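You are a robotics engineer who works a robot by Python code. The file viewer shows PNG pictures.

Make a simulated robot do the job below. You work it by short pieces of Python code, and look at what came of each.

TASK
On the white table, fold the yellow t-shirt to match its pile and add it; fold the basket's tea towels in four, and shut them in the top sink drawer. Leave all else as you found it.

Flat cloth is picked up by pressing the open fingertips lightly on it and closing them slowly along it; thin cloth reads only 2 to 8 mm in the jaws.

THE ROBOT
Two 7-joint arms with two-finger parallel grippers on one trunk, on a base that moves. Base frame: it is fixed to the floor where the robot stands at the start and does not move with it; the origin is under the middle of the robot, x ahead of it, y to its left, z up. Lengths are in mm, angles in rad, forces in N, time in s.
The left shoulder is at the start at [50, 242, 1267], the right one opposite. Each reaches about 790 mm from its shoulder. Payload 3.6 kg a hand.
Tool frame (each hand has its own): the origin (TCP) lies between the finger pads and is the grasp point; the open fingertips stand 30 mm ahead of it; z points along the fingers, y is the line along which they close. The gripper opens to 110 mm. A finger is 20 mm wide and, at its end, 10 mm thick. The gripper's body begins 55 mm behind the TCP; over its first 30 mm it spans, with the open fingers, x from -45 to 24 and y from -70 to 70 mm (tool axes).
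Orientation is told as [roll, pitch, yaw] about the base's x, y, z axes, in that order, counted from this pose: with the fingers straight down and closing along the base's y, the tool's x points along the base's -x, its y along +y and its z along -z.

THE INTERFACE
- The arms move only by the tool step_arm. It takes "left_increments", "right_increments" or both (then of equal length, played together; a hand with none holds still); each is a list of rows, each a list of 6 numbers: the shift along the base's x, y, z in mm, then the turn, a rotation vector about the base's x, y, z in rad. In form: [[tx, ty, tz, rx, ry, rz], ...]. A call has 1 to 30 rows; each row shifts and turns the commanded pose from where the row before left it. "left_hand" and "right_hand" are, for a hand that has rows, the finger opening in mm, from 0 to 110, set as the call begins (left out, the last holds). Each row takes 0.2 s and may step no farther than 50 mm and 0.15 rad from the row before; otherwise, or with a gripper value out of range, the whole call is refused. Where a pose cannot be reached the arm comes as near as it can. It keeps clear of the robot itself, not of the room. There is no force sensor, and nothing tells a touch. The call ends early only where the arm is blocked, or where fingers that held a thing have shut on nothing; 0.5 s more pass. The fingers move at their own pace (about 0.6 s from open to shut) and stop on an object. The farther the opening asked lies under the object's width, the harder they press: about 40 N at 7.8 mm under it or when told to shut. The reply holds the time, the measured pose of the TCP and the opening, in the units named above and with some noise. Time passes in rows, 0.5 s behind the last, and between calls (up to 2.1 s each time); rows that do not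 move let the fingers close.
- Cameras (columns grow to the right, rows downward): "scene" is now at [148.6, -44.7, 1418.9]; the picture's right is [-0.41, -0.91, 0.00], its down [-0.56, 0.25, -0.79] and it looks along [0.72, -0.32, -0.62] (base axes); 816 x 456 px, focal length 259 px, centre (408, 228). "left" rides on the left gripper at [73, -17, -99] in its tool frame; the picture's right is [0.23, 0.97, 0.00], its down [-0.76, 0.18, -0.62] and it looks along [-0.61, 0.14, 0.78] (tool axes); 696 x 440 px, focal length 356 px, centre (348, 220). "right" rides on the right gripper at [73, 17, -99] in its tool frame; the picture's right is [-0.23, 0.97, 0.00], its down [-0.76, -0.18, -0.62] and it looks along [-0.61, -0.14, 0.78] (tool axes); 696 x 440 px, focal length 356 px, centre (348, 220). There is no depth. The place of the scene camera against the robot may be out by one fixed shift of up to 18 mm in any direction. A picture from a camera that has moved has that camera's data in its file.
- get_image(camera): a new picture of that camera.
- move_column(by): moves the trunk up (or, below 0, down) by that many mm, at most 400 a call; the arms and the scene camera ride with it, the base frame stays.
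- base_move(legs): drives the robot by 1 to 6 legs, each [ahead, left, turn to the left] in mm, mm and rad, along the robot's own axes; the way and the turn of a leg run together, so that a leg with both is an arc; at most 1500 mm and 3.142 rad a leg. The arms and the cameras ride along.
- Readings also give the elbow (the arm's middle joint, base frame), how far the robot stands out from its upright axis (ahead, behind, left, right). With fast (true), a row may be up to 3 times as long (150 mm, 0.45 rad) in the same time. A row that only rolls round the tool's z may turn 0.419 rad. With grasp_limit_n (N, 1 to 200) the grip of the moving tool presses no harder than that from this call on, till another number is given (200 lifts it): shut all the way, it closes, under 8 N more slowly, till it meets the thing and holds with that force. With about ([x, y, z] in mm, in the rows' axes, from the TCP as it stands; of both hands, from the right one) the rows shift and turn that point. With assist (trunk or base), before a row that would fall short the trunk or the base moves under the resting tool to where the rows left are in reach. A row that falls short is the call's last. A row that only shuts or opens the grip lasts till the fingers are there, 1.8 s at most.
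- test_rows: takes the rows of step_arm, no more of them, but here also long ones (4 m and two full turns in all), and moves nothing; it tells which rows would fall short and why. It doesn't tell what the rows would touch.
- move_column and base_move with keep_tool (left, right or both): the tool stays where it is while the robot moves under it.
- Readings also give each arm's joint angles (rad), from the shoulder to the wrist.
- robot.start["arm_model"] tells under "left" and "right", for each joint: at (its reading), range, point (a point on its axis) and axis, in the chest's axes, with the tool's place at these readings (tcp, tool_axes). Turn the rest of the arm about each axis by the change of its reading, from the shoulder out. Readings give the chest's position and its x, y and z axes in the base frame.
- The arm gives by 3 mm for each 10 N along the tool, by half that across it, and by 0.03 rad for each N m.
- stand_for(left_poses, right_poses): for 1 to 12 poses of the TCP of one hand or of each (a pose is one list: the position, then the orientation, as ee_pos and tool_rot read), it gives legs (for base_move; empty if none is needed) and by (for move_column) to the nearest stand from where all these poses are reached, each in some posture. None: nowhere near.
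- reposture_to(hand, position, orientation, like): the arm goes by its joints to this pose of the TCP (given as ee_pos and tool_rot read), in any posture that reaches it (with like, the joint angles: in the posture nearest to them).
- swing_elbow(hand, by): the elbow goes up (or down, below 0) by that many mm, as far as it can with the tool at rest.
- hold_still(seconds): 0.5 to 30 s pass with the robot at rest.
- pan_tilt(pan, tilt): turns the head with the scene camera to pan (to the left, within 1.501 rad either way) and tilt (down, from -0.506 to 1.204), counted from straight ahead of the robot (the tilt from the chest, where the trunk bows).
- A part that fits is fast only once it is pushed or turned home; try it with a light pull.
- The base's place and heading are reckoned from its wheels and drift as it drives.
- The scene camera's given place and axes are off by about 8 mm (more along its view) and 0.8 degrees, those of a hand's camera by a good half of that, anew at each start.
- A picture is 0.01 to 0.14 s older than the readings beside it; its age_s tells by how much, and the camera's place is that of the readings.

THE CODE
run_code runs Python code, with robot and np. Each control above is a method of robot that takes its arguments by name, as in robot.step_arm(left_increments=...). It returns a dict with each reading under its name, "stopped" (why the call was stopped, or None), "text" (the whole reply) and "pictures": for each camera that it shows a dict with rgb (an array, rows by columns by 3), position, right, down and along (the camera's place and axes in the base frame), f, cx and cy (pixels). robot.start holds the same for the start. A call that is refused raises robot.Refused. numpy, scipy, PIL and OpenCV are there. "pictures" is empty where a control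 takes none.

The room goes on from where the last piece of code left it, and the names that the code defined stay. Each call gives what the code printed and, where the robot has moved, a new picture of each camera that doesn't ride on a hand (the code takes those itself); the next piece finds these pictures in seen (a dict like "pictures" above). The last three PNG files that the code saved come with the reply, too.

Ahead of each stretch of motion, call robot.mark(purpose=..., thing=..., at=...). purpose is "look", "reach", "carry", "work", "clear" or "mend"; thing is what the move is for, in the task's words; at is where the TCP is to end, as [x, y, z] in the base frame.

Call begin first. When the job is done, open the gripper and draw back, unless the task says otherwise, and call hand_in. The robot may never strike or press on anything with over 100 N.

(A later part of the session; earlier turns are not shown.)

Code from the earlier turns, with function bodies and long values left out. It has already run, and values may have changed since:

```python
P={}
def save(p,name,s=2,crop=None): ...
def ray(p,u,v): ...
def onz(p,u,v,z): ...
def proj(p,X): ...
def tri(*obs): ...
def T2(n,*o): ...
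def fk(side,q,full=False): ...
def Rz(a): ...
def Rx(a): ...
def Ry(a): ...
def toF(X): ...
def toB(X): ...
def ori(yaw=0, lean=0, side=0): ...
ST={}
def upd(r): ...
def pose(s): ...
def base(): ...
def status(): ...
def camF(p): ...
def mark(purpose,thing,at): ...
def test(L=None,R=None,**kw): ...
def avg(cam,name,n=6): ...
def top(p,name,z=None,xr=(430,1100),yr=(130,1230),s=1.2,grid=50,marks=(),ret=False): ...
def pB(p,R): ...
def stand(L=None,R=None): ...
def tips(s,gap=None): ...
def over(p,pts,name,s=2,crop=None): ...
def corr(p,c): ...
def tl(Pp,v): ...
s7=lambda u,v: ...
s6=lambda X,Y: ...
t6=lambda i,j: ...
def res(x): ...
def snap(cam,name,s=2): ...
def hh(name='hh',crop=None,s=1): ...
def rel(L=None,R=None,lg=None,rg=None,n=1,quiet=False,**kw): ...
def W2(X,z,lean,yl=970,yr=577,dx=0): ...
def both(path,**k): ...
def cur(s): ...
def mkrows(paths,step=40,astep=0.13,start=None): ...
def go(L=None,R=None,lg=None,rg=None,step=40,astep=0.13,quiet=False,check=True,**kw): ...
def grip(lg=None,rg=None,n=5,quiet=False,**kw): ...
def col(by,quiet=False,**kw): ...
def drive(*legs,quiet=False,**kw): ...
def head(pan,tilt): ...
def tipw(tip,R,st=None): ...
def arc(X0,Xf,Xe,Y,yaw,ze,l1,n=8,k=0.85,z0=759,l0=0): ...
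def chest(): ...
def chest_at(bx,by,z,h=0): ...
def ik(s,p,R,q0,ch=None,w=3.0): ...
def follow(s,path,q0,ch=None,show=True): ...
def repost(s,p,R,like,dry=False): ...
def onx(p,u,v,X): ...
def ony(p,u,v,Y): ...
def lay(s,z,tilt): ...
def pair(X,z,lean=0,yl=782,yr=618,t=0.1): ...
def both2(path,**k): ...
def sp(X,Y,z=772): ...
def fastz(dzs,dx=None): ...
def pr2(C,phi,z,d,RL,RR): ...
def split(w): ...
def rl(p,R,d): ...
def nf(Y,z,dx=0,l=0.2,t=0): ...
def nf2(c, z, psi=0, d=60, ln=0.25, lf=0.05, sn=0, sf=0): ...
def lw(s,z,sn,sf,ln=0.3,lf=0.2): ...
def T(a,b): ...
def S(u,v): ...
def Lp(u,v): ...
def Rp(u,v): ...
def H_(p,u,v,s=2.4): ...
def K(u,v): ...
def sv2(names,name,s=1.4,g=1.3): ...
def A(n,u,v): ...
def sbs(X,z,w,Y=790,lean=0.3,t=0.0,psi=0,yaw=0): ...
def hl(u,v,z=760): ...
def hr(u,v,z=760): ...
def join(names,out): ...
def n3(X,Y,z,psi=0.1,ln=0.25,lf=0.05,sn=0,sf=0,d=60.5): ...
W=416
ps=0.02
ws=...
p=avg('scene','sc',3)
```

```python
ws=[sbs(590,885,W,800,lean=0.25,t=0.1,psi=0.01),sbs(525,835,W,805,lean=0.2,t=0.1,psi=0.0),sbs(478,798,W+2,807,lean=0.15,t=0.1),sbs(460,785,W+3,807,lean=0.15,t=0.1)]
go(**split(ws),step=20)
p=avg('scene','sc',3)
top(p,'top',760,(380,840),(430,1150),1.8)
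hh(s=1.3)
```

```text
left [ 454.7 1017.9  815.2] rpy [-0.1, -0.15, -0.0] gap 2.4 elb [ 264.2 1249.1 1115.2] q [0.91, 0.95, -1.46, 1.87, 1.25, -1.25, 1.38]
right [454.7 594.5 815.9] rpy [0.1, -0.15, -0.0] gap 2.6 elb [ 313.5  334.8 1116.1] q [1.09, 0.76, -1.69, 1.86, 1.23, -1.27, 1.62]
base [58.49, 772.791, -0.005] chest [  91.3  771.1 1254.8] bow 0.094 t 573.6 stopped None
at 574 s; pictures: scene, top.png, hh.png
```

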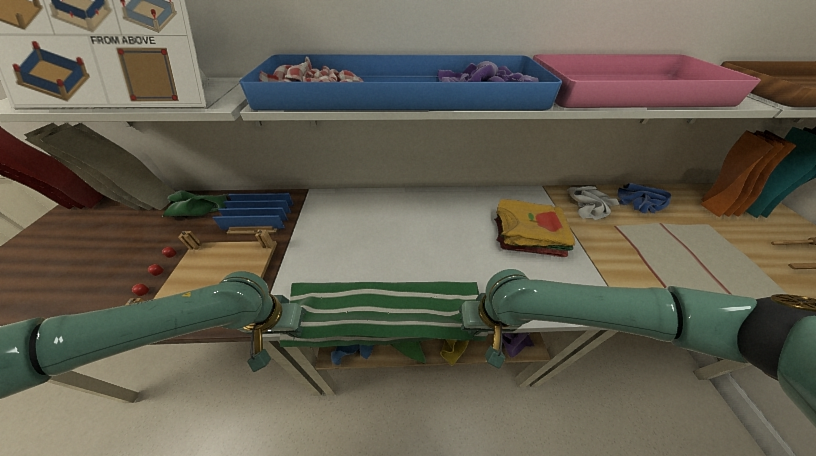

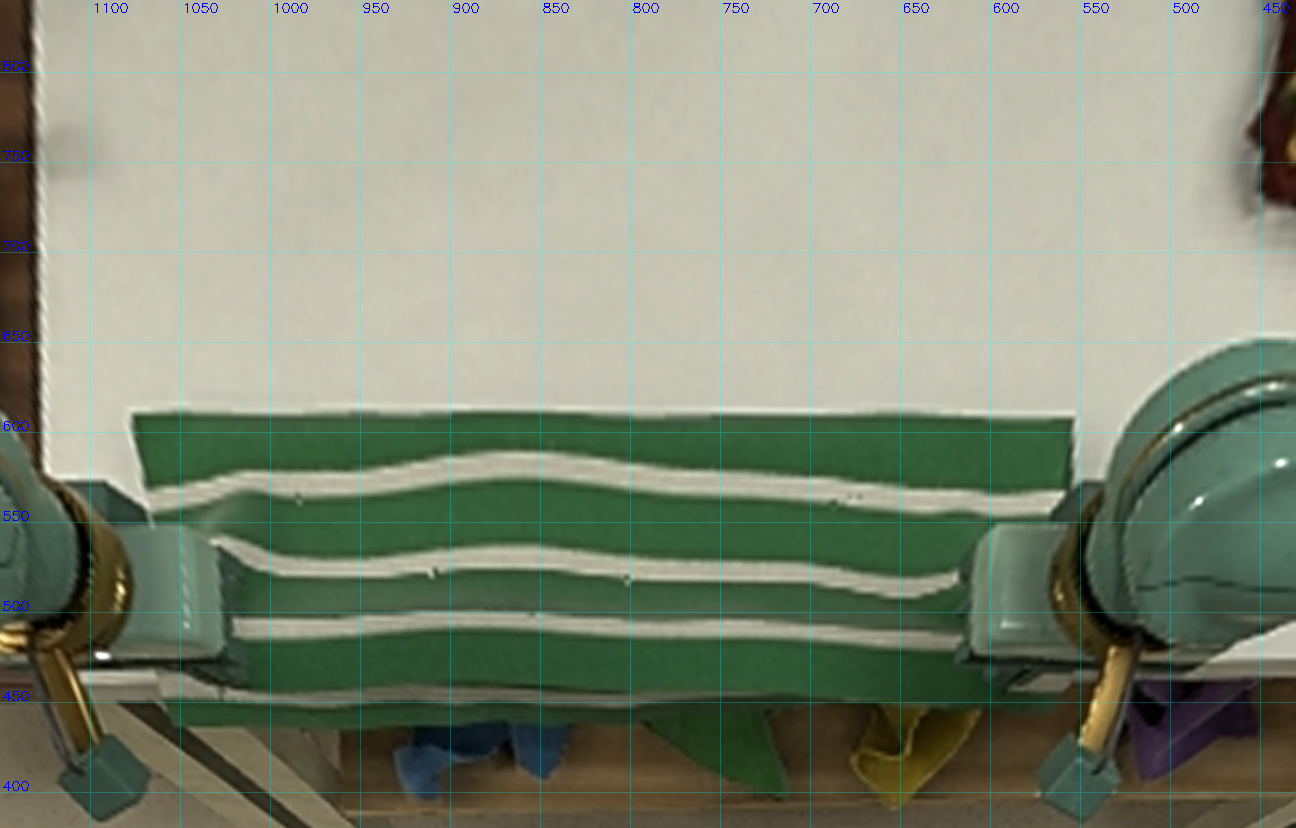

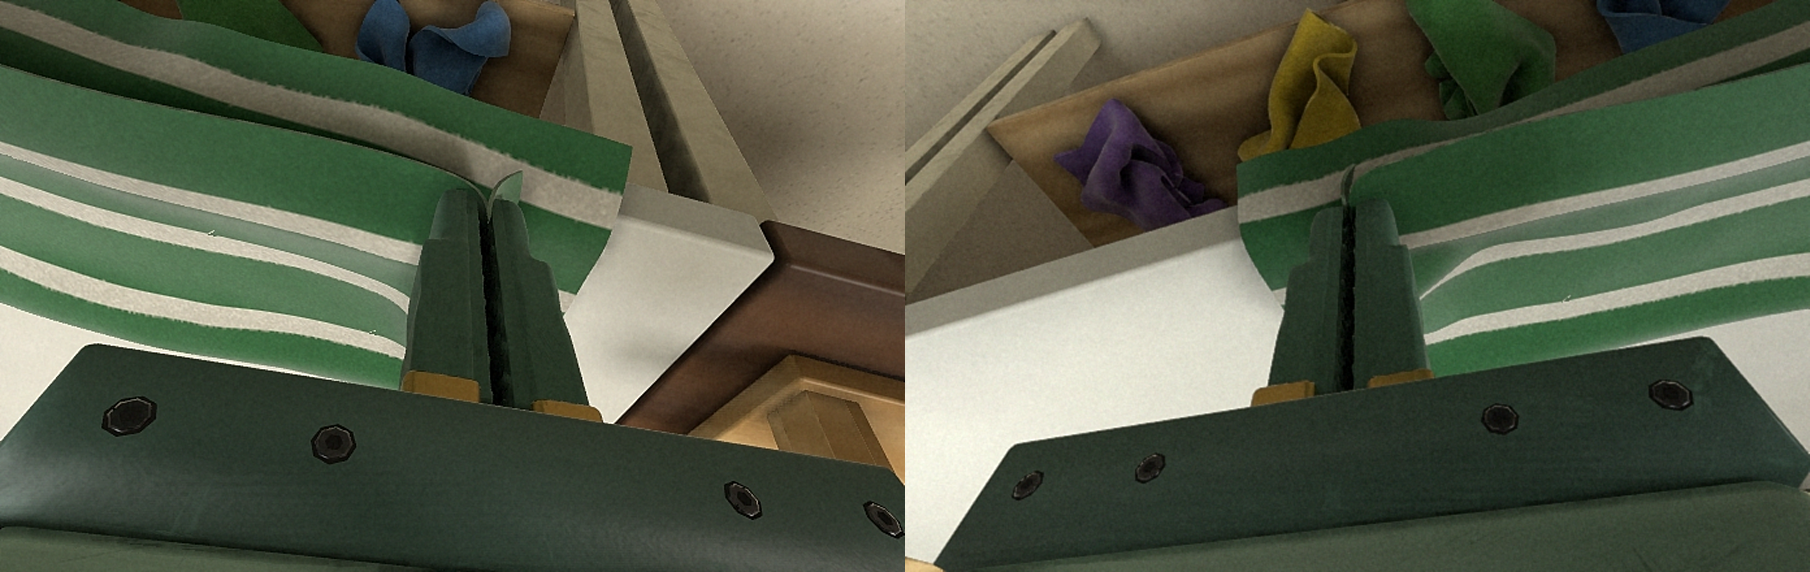

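```python
print(hl(631,145,752),hr(1237,165,750),hl(522,172,785),hr(1352,166,785),hl(200,105,783),hr(1650,100,783))
go(**split([sbs(449,775,W+4,807,lean=0.12,t=0.15),sbs(450,766,W+4,807,lean=0.12,t=0.2)]),step=10,quiet=True)
mark('clear','striped tea towel',[440,807,860])
grip(44,44,n=2,quiet=True,grasp_limit_n=200)
go(**split([sbs(448,790,W+24,807,lean=0.12,t=0.2),sbs(445,835,W+30,807,lean=0.12,t=0.15)]),step=30)
p=avg('scene','sc',3)
top(p,'top',762,(380,840),(430,1150),1.8)
hh(s=1.3)
```

```text
[ 438.8 1058.6  752. ] [446.4 560.  750. ] [ 439.1 1023.   785. ] [437.4 600.7 785. ] [446.3 933.5 783. ] [443.  688.8 783. ]
left [ 441.3 1033.6  865.5] rpy [-0.15, -0.12, 0.0] gap 43.5 elb [ 246.1 1275.3 1145.9] q [0.96, 1.09, -1.42, 2.02, 1.4, -1.29, 1.35]
right [441.5 578.7 865.8] rpy [0.15, -0.12, 0.0] gap 43.5 elb [ 299.8  303.1 1148. ] q [1.18, 0.89, -1.68, 2.02, 1.36, -1.29, 1.59]
base [58.49, 772.791, -0.005] chest [  91.9  771.2 1254.4] bow 0.094 t 578.2 stopped None
at 578 s; pictures: scene, top.png, hh.png
```

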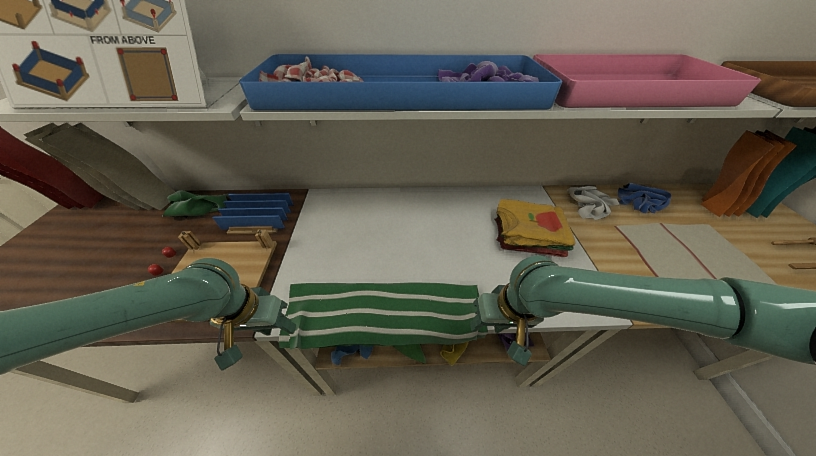

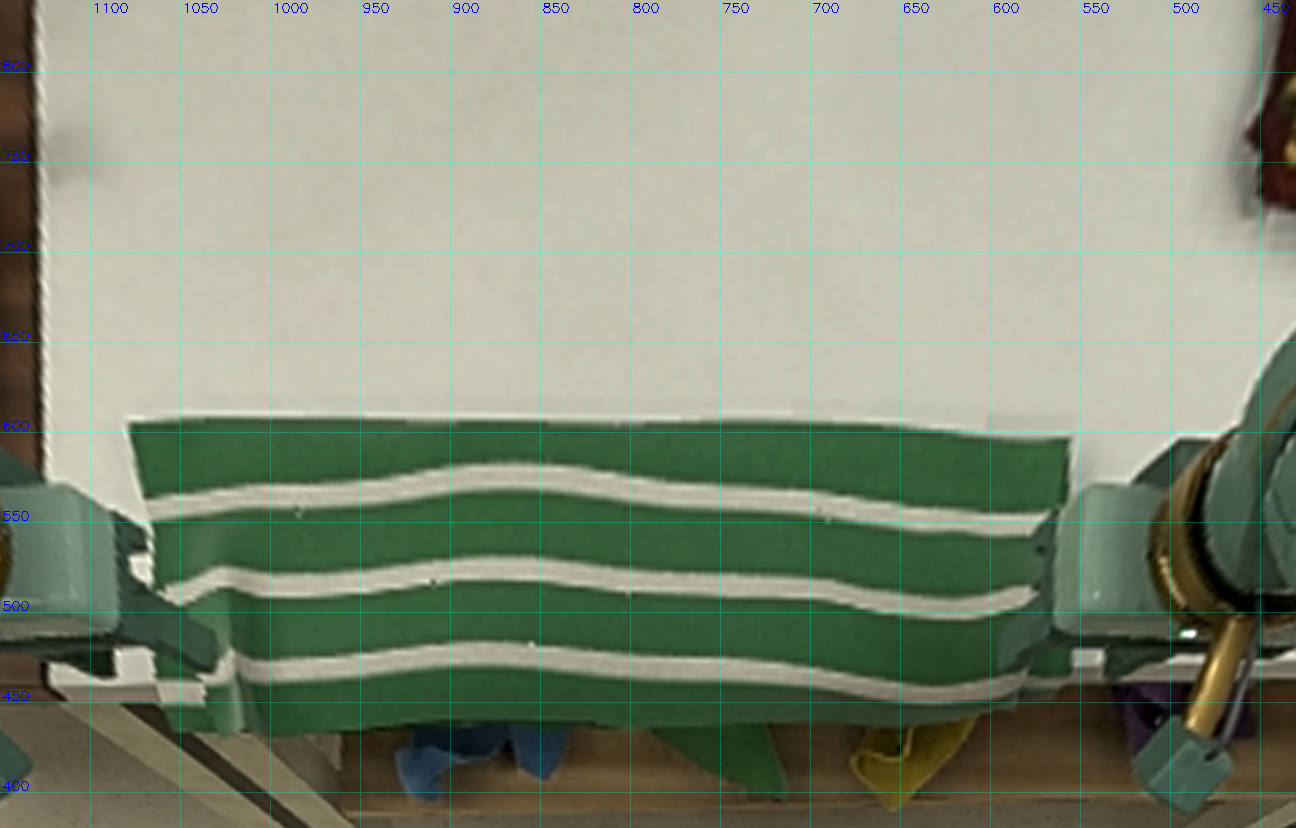

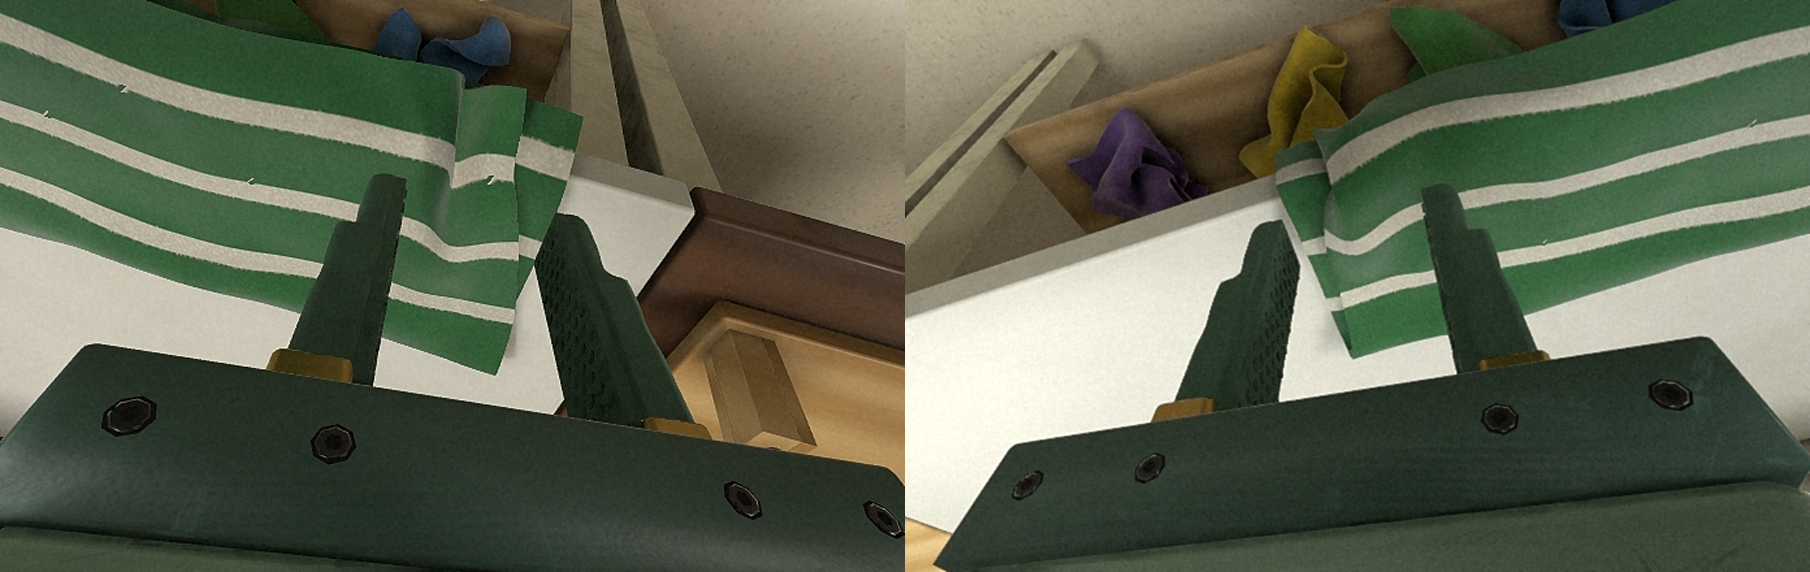

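```python
print('rim',hl(585,173,758),hl(690,208,758),hr(1270,192,758),hr(910,318,758))
print('edge',hl(300,42,752),hr(1600,55,752),'fold',hl(497,374,765),hr(1352,358,765),hl(100,255,765),hr(1700,262,765))
def hn(X,Y,z,roll=0,yw=-0.35,pit=0): return tipw([X,Y,z],Rx(roll)@ori(-np.pi/2,np.pi/2-pit,yw))
def hf(X,Y,z,tilt=0,lean=0.3): return tipw([X,Y,z],ori(0,lean,tilt))
qL=np.array(ST['left_joint angles']);qR=np.array(ST['right_joint angles'])
for yw in(-0.35,-0.6):
    Lp_=[tipw([420,940,810],ori(-0.8,0.7,-0.3)),hn(415,825,762,0,yw),hn(458,809,760,0,yw),hn(470,809,1028,0,yw)]
    Rp_=[hf(520,700,830),hf(580,816,790),hf(582,816,755),hf(594,816,1008)]
    print(yw,test(Lp_,Rp_))
    oL=follow('left',Lp_,qL)
oR=follow('right',Rp_,qR)
ch=chest_at(58,280,1255)
follow('left',[hn(467,510,1010,0.2,-0.6),hn(467,400,900,0.8,-0.6),hn(467,265,772,1.57,-0.6)],oL[-1][0],ch)
follow('right',[hf(590,510,990,0.5),hf(590,405,885,0.6),hf(590,282,772,0.8)],oR[-1][0],ch)
```

```text
rim [ 458.7 1071.9  758. ] [ 460.6 1122.1  758. ] [469.  548.4 758. ] [480.9 353.2 758. ]
edge [441.5 939.3 752. ] [452.  712.5 752. ] fold [ 609.1 1075.9  765. ] [602.9 558.  765. ] [602.  810.7 765. ] [604.9 798.3 765. ]
-0.35 every row is in reach
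[402. 949. 832.] err 0 [0.66, 1.0, -1.59, 2.18, 0.08, -1.04, 1.14] elb [ 217. 1260. 1090.] wr [ 285. 1005.  971.]
[387. 835. 762.] err 0 [0.46, 0.38, -1.86, 1.3, -0.95, -1.62, 1.21] elb [ 212. 1102.  969.] wr [208. 900. 762.]
[430. 819. 760.] err 0 [0.52, 0.31, -1.85, 1.2, -0.93, -1.54, 1.22] elb [ 233. 1081.  972.] wr [251. 884. 760.]
[ 442.  819. 1028.] err 0 [0.82, 0.63, -1.71, 2.3, -0.44, -1.64, 0.48] elb [ 290. 1172. 1049.] wr [ 263.  884. 1028.]
-0.6 every row is in reach
[402. 949. 832.] err 0 [0.66, 1.0, -1.59, 2.18, 0.08, -1.04, 1.14] elb [ 217. 1260. 1090.] wr [ 285. 1005.  971.]
[390. 842. 762.] err 0 [0.55, 0.48, -1.93, 1.32, -1.19, -1.42, 1.29] elb [ 231. 1131.  988.] wr [233. 949. 762.]
[433. 826. 760.] err 0 [0.61, 0.4, -1.92, 1.22, -1.18, -1.34, 1.32] elb [ 250. 1109.  988.] wr [276. 933. 760.]
[ 445.  826. 1028.] err 0 [1.0, 0.79, -1.84, 2.31, -0.59, -1.27, 0.55] elb [ 298. 1214. 1100.] wr [ 288.  933. 1028.]
[511. 700. 859.] err 0 [1.22, 0.4, -1.71, 1.7, 1.25, -1.53, 1.91] elb [ 377.  433. 1120.] wr [ 455.  700. 1040.]
[571. 816. 819.] err 0 [1.16, -0.08, -1.67, 0.98, 1.25, -1.35, 1.64] elb [ 379.  581. 1100.] wr [ 515.  816. 1000.]
[573. 816. 784.] err 0 [1.1, -0.14, -1.69, 0.81, 1.2, -1.23, 1.54] elb [ 366.  601. 1087.] wr [517. 816. 965.]
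[ 585.  816. 1037.] err 0 [1.55, 0.03, -1.53, 1.33, 1.73, -1.81, 1.86] elb [ 421.  547. 1220.] wr [ 529.  816. 1218.]
[ 442.  527. 1013.] err 0 [1.14, 1.44, -1.96, 2.3, -1.21, -0.78, 0.88] elb [ 164.  828. 1210.] wr [ 285.  632. 1035.]
[442. 412. 912.] err 0 [1.09, 0.87, -2.06, 2.23, -0.28, -1.3, -0.09] elb [ 290.  743. 1123.] wr [286. 487. 989.]
[442. 265. 789.] err 0 [0.84, 0.1, -1.94, 1.53, 0.33, -1.84, -0.6] elb [ 315.  527. 1016.] wr [286. 265. 896.]
[ 582.  496. 1015.] err 0 [1.38, -0.27, -1.4, 0.92, 1.48, -1.2, 1.43] elb [ 394.  151. 1177.] wr [ 533.  405. 1174.]
[583. 388. 909.] err 0 [1.15, 0.1, -1.43, 1.21, 1.36, -0.94, 1.24] elb [ 386.   37. 1102.] wr [ 536.  281. 1058.]
[584. 260. 792.] err 0 [0.8, 0.28, -1.13, 1.0, 1.79, -0.78, 0.25] elb [ 321.  -23. 1029.] wr [545. 124. 918.]
at 578 s; pictures: scene
```

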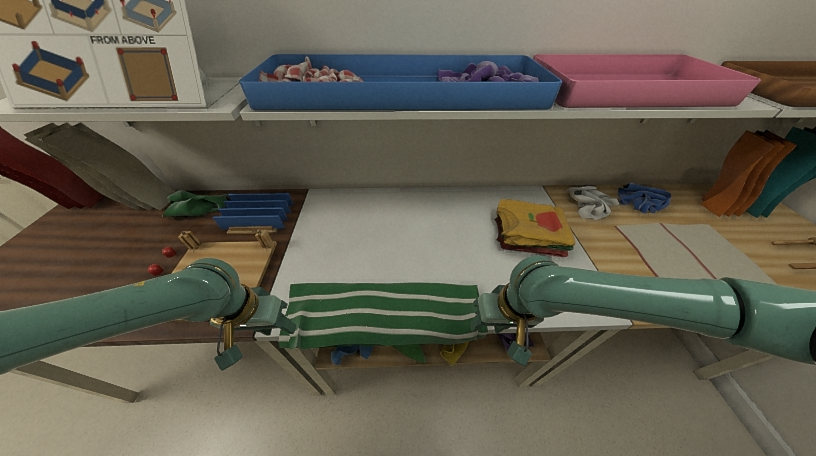

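```python
mark('reach','striped tea towel (middle line, for the second fold)',[430,819,760])
go([tipw([415,945,810],ori(-0.8,0.75,-0.3)),hn(412,826,756)],[hf(520,700,830),hf(580,816,790)],lg=60,rg=52,astep=0.145)
hh(s=1.3)
p=avg('scene','sc',3)
top(p,'top',762,(380,840),(430,1150),1.8)
```

```text
left [383.6 835.3 757.6] rpy [1.57, 0.0, -1.92] gap 59.7 elb [ 203.7 1100.4  966.7] q [0.42, 0.38, -1.82, 1.28, -1.0, -1.6, 1.21]
right [570.5 815.8 820.2] rpy [-0.0, -0.3, 0.0] gap 52.5 elb [ 377.2  580.3 1099. ] q [1.15, -0.08, -1.65, 0.99, 1.23, -1.37, 1.64]
base [58.49, 772.791, -0.005] chest [  91.4  771.1 1255. ] bow 0.094 t 582.2 stopped None
at 582 s; pictures: scene, hh.png, top.png
```

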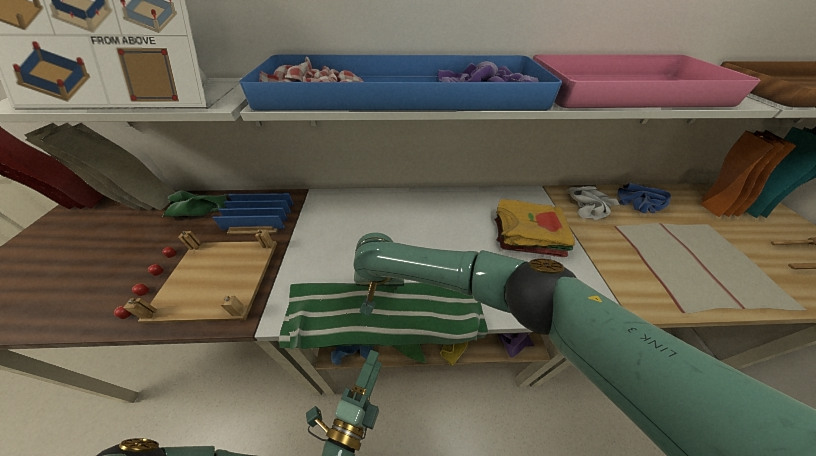

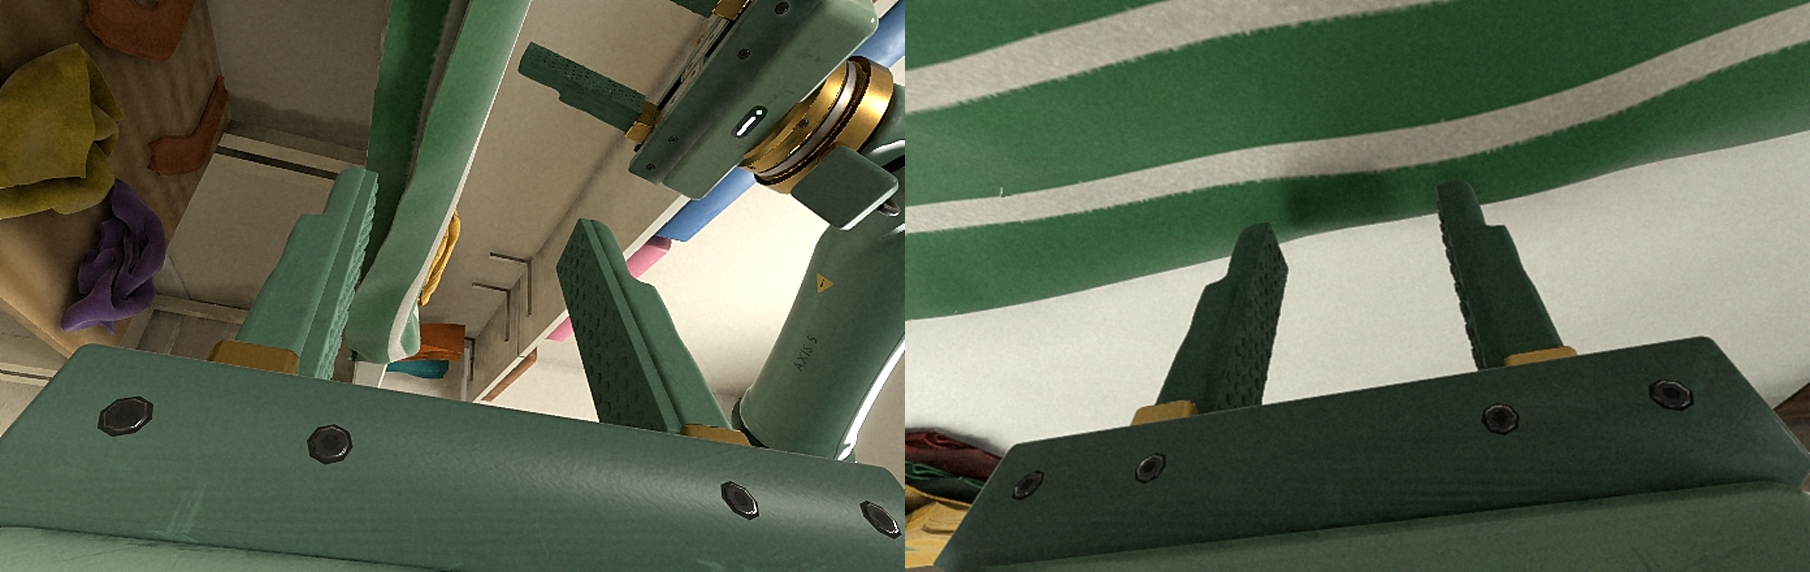

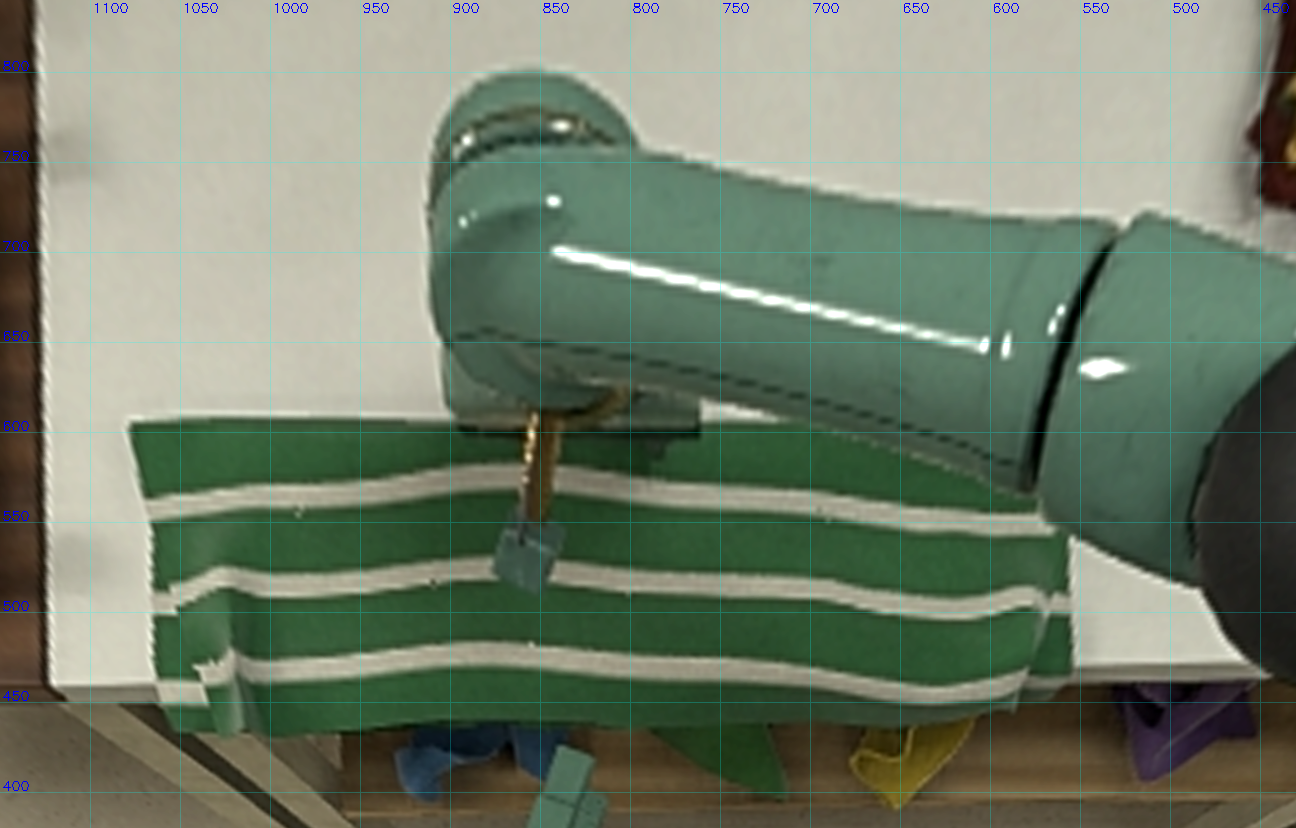

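```python
pl=P['hl']; print(pl['position'].round())
for X in(442,450,458):
    print(X,'lower',[onx(pl,u/1.3,v/1.3,X).round() for u,v in[(385,5),(378,80),(367,160)]],'upper',[onx(pl,u/1.3,v/1.3,X).round() for u,v in[(470,5),(428,100),(412,180),(385,245)]])
save(pl,'c',3,(230,0,430,300))
print('fold',hr(1100,283,765),hr(1350,228,765),hr(1600,175,765),'stripe',hr(1350,150,770))
```

```text
[323. 932. 735.]
442 lower [array([442., 865., 722.]), array([442., 844., 722.]), array([442., 811., 721.])] upper [array([442., 871., 743.]), array([442., 841., 737.]), array([442., 806., 737.]), array([442., 763., 731.])]
450 lower [array([450., 861., 721.]), array([450., 838., 721.]), array([450., 803., 720.])] upper [array([450., 867., 743.]), array([450., 835., 737.]), array([450., 798., 738.]), array([450., 752., 731.])]
458 lower [array([458., 856., 720.]), array([458., 832., 720.]), array([458., 795., 719.])] upper [array([458., 863., 744.]), array([458., 829., 738.]), array([458., 790., 738.]), array([458., 741., 731.])]
fold [610.1 691.9 765. ] [607.4 807.7 765. ] [606.2 904.4 765. ] stripe [565.3 817.4 770. ]
at 582 s; pictures: c.png
```

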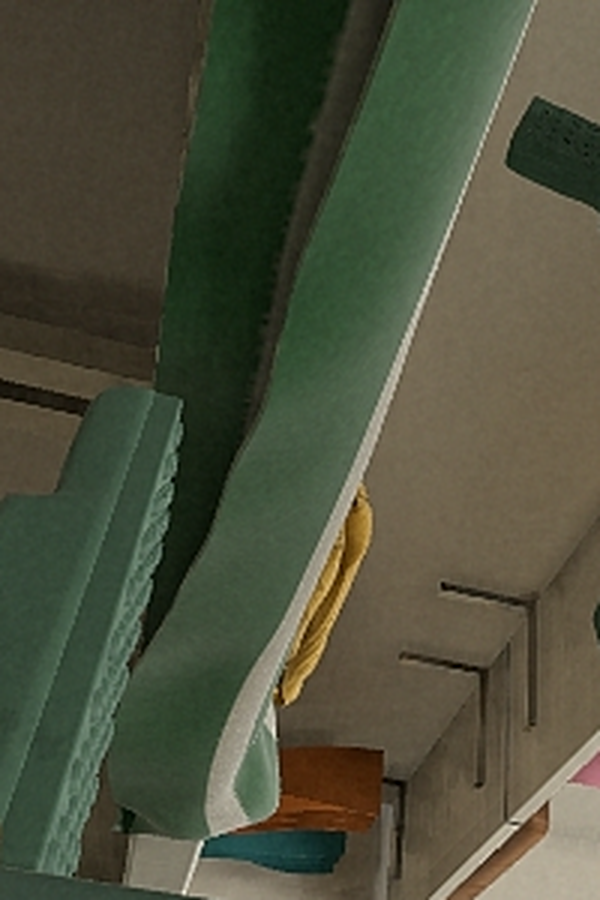

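```python
go([hn(440,818,750),hn(470,808,750,)+(16,),hn(467,809,763)+(8,),hn(458,811,775)+(8,)],lg=80,step=16,quiet=True)
hh('h0',s=1.3)
grip(0,None,n=3,grasp_limit_n=35)
hh(s=1.3)
```

```text
left [429.8 821.2 776.1] rpy [1.57, 0.0, -1.92] gap 2.7 elb [ 231.4 1096.5  976.1] q [0.52, 0.36, -1.81, 1.31, -0.95, -1.51, 1.14]
right [570.7 815.8 820.2] rpy [-0.0, -0.3, 0.0] gap 52.5 elb [ 377.2  579.3 1099. ] q [1.15, -0.07, -1.65, 0.99, 1.23, -1.37, 1.64]
base [58.49, 772.791, -0.005] chest [  91.5  771.3 1255. ] bow 0.094 t 587.1 stopped None
at 587 s; pictures: scene, h0.png, hh.png
```

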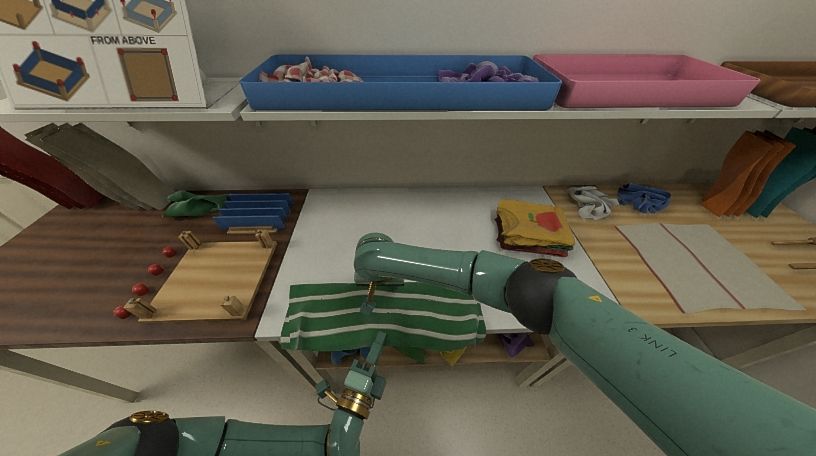

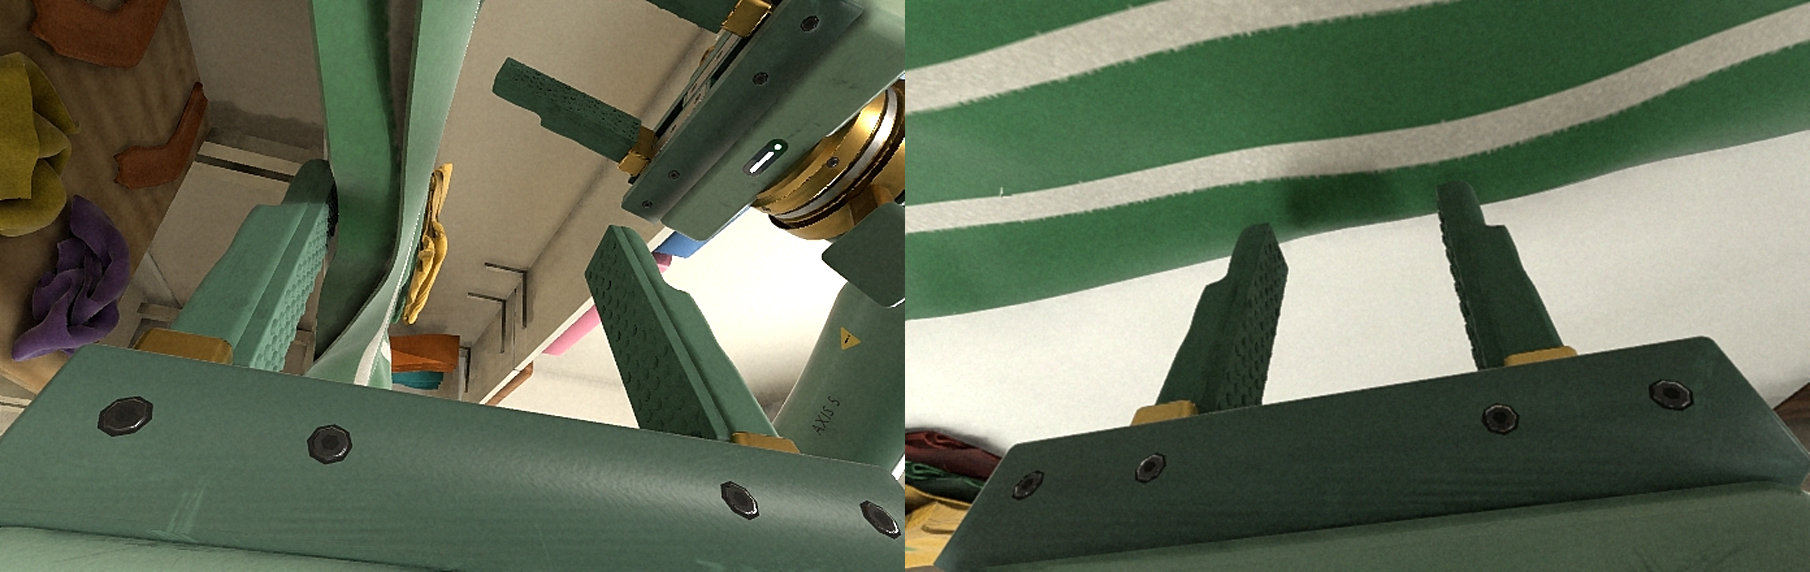

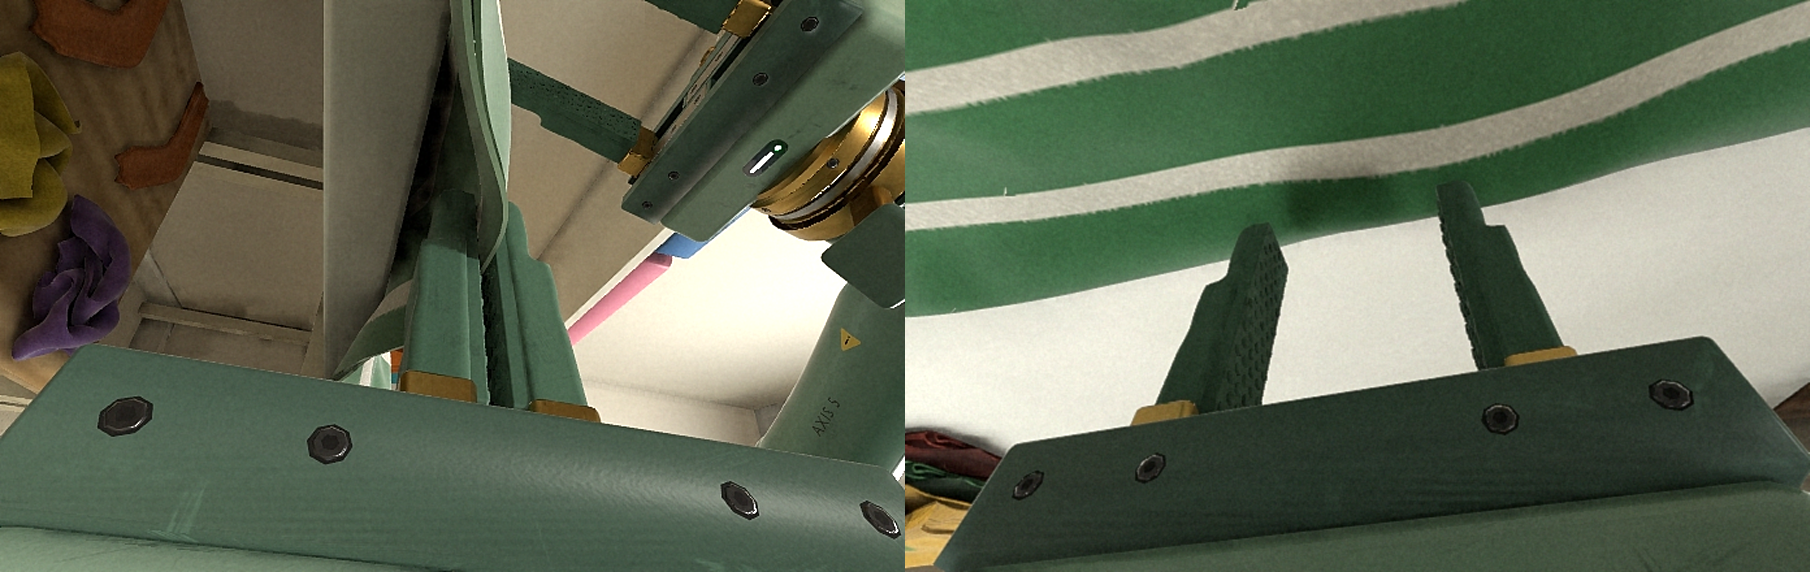

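```python
go([hn(460,811,795),hn(460,811,800)],[hf(586,816,772),hf(586,816,756)+(8,)],step=20,quiet=True)
grip(None,0,n=4,grasp_limit_n=35)
hh(s=1.3)
```

```text
left [431.9 821.4 800.9] rpy [1.57, 0.0, -1.92] gap 2.7 elb [ 236.2 1110.1  983. ] q [0.54, 0.41, -1.79, 1.44, -0.92, -1.5, 1.06]
right [576.5 817.5 791.9] rpy [0.0, -0.3, 0.0] gap 3.7 elb [ 366.2  600.2 1087.8] q [1.1, -0.14, -1.65, 0.82, 1.18, -1.25, 1.52]
base [58.49, 772.791, -0.005] chest [  90.3  771.3 1255.1] bow 0.093 t 590.9 stopped None
at 591 s; pictures: scene, hh.png
```

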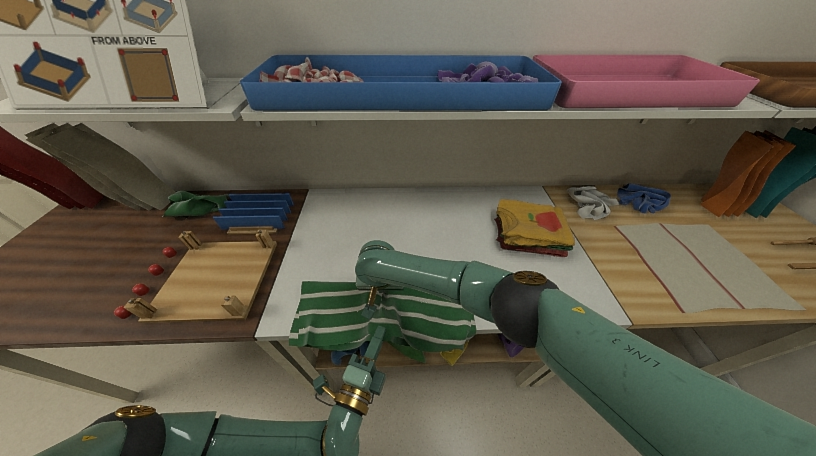

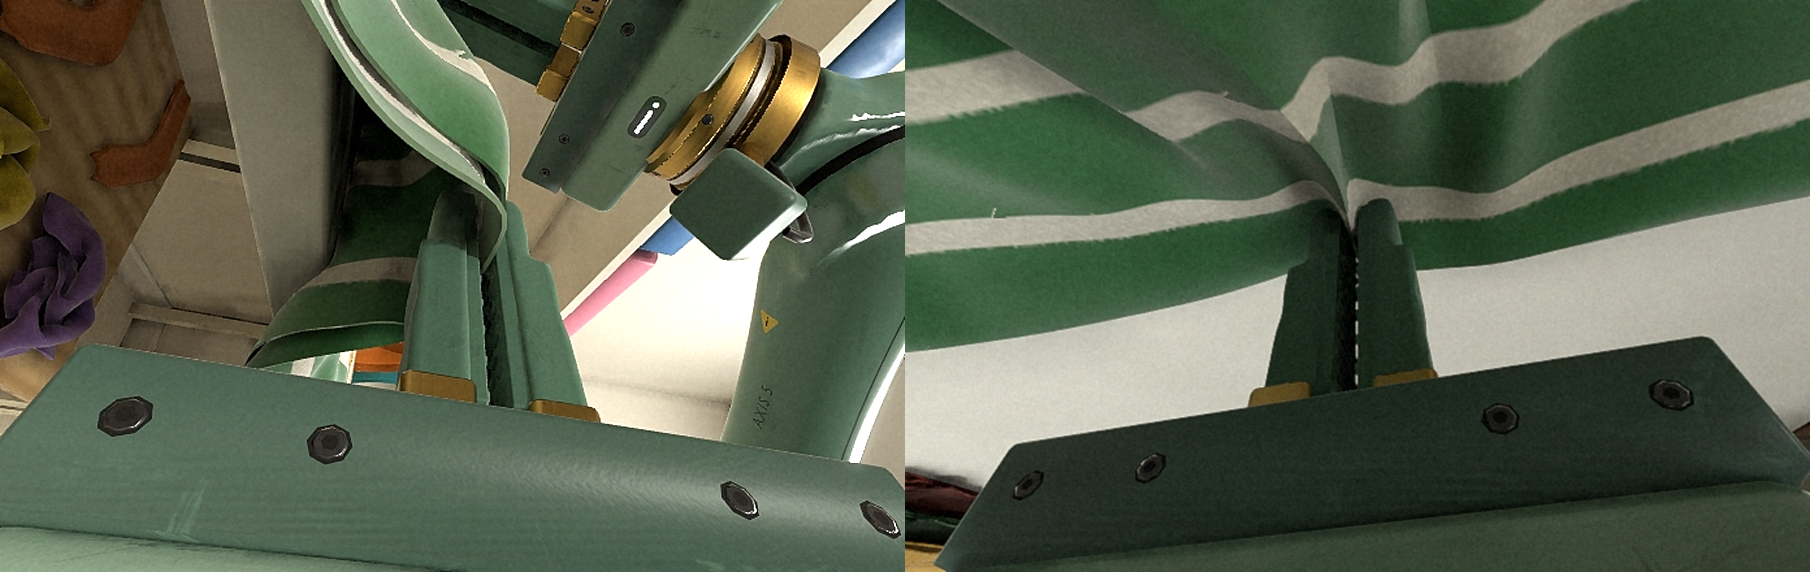

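```python
mark('work','striped tea towel (second fold)',[530,265,790])
go([hn(462,811,815),hn(480,811,920),hn(485,811,1030)],[hf(587,815,785),hf(605,814,897),hf(610,813,1008,0.15)],step=30)
hh(s=1.3)
p=snap('scene','sc',2)
```

```text
left [ 456.5  820.8 1031.3] rpy [1.57, 0.0, -1.92] gap 2.7 elb [ 283.5 1175.6 1047.1] q [0.79, 0.64, -1.62, 2.28, -0.45, -1.54, 0.42]
right [ 600.6  808.7 1037.9] rpy [0.15, -0.3, -0.0] gap 3.6 elb [ 418.4  519.5 1202. ] q [1.48, 0.12, -1.43, 1.36, 1.65, -1.68, 1.72]
base [58.49, 772.791, -0.005] chest [  91.4  771.2 1255. ] bow 0.094 t 593.1 stopped None
at 596 s; pictures: scene, hh.png, sc.png
```

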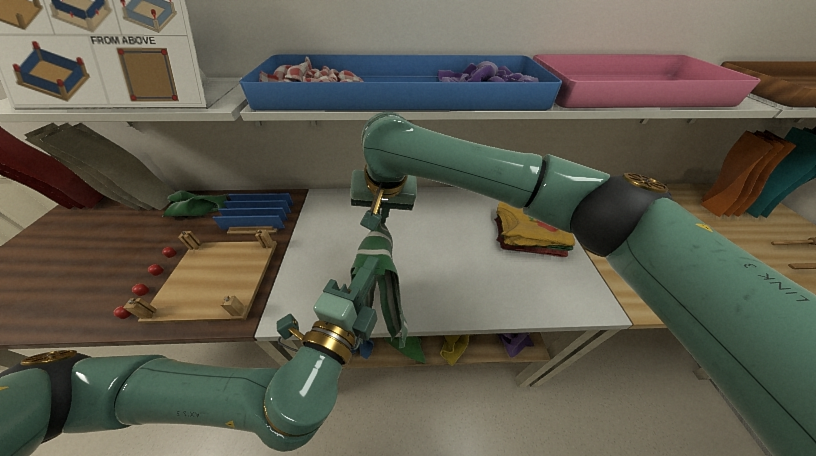

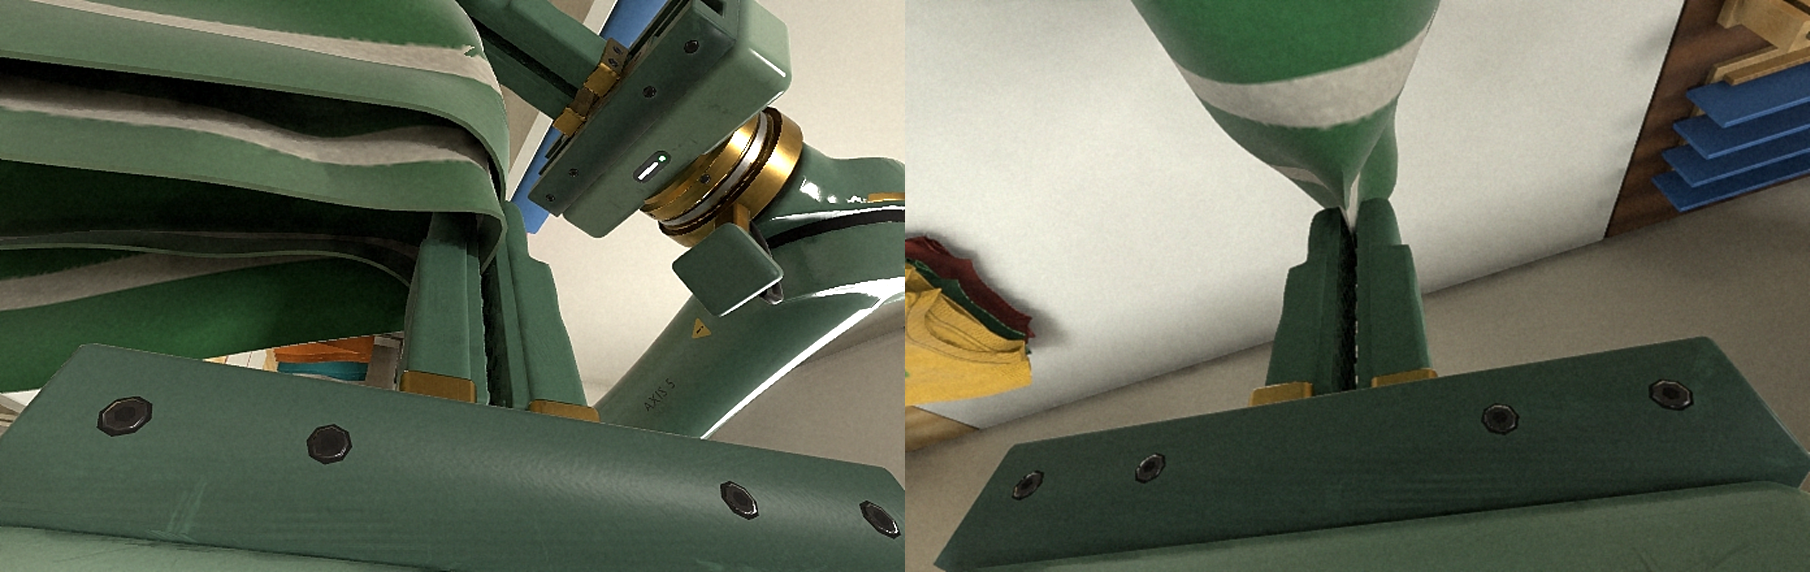

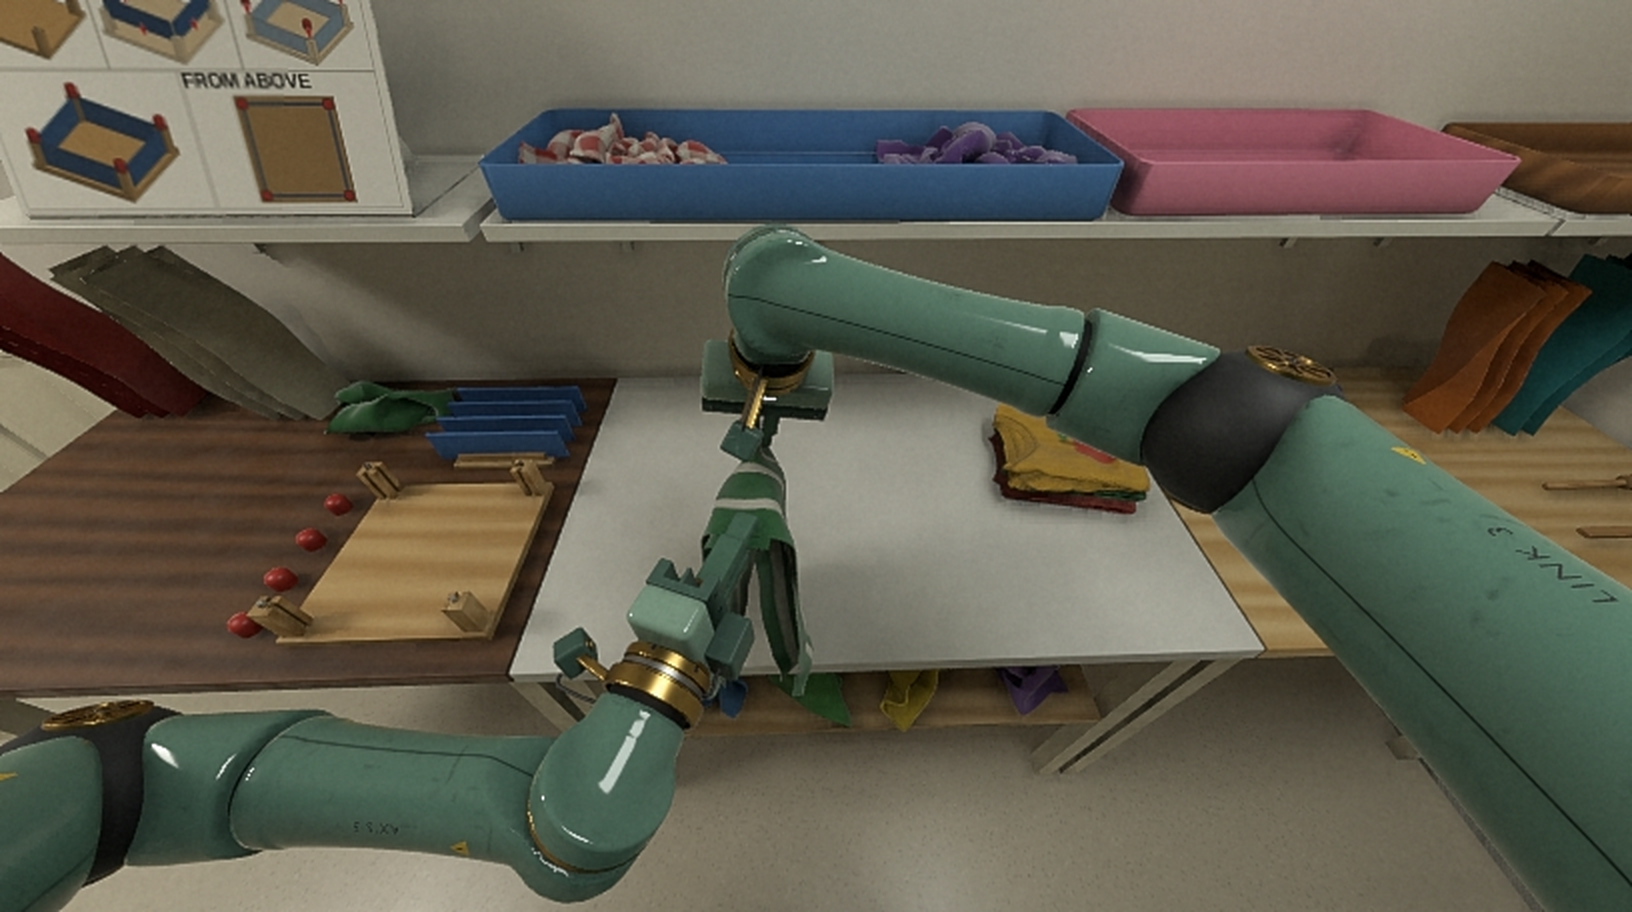

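```python
go([hn(485,811,1030,0.15,-0.5)],[hf(610,813,1008,0.45)],quiet=True)
drive([0,-290,0],quiet=True)
drive([0,-200,0],keep_tool='both')
p=snap('scene','sc',2)
hh(s=1.3)
```

```text
left [ 455.   533.4 1032.2] rpy [1.49, 0.13, -2.07] gap 2.7 elb [ 173.5  844.8 1193. ] q [0.98, 1.38, -1.75, 2.36, -0.93, -0.9, 0.7]
right [ 598.6  507.7 1035.3] rpy [0.45, -0.3, 0.0] gap 3.6 elb [ 386.3  183.8 1188.1] q [1.41, -0.32, -1.3, 0.81, 1.49, -1.32, 1.38]
base [51.605, 299.859, -0.006] chest [  87.4  303.3 1254.4] bow 0.094 t 605.2 stopped None
at 606 s; pictures: scene, sc.png, hh.png
```

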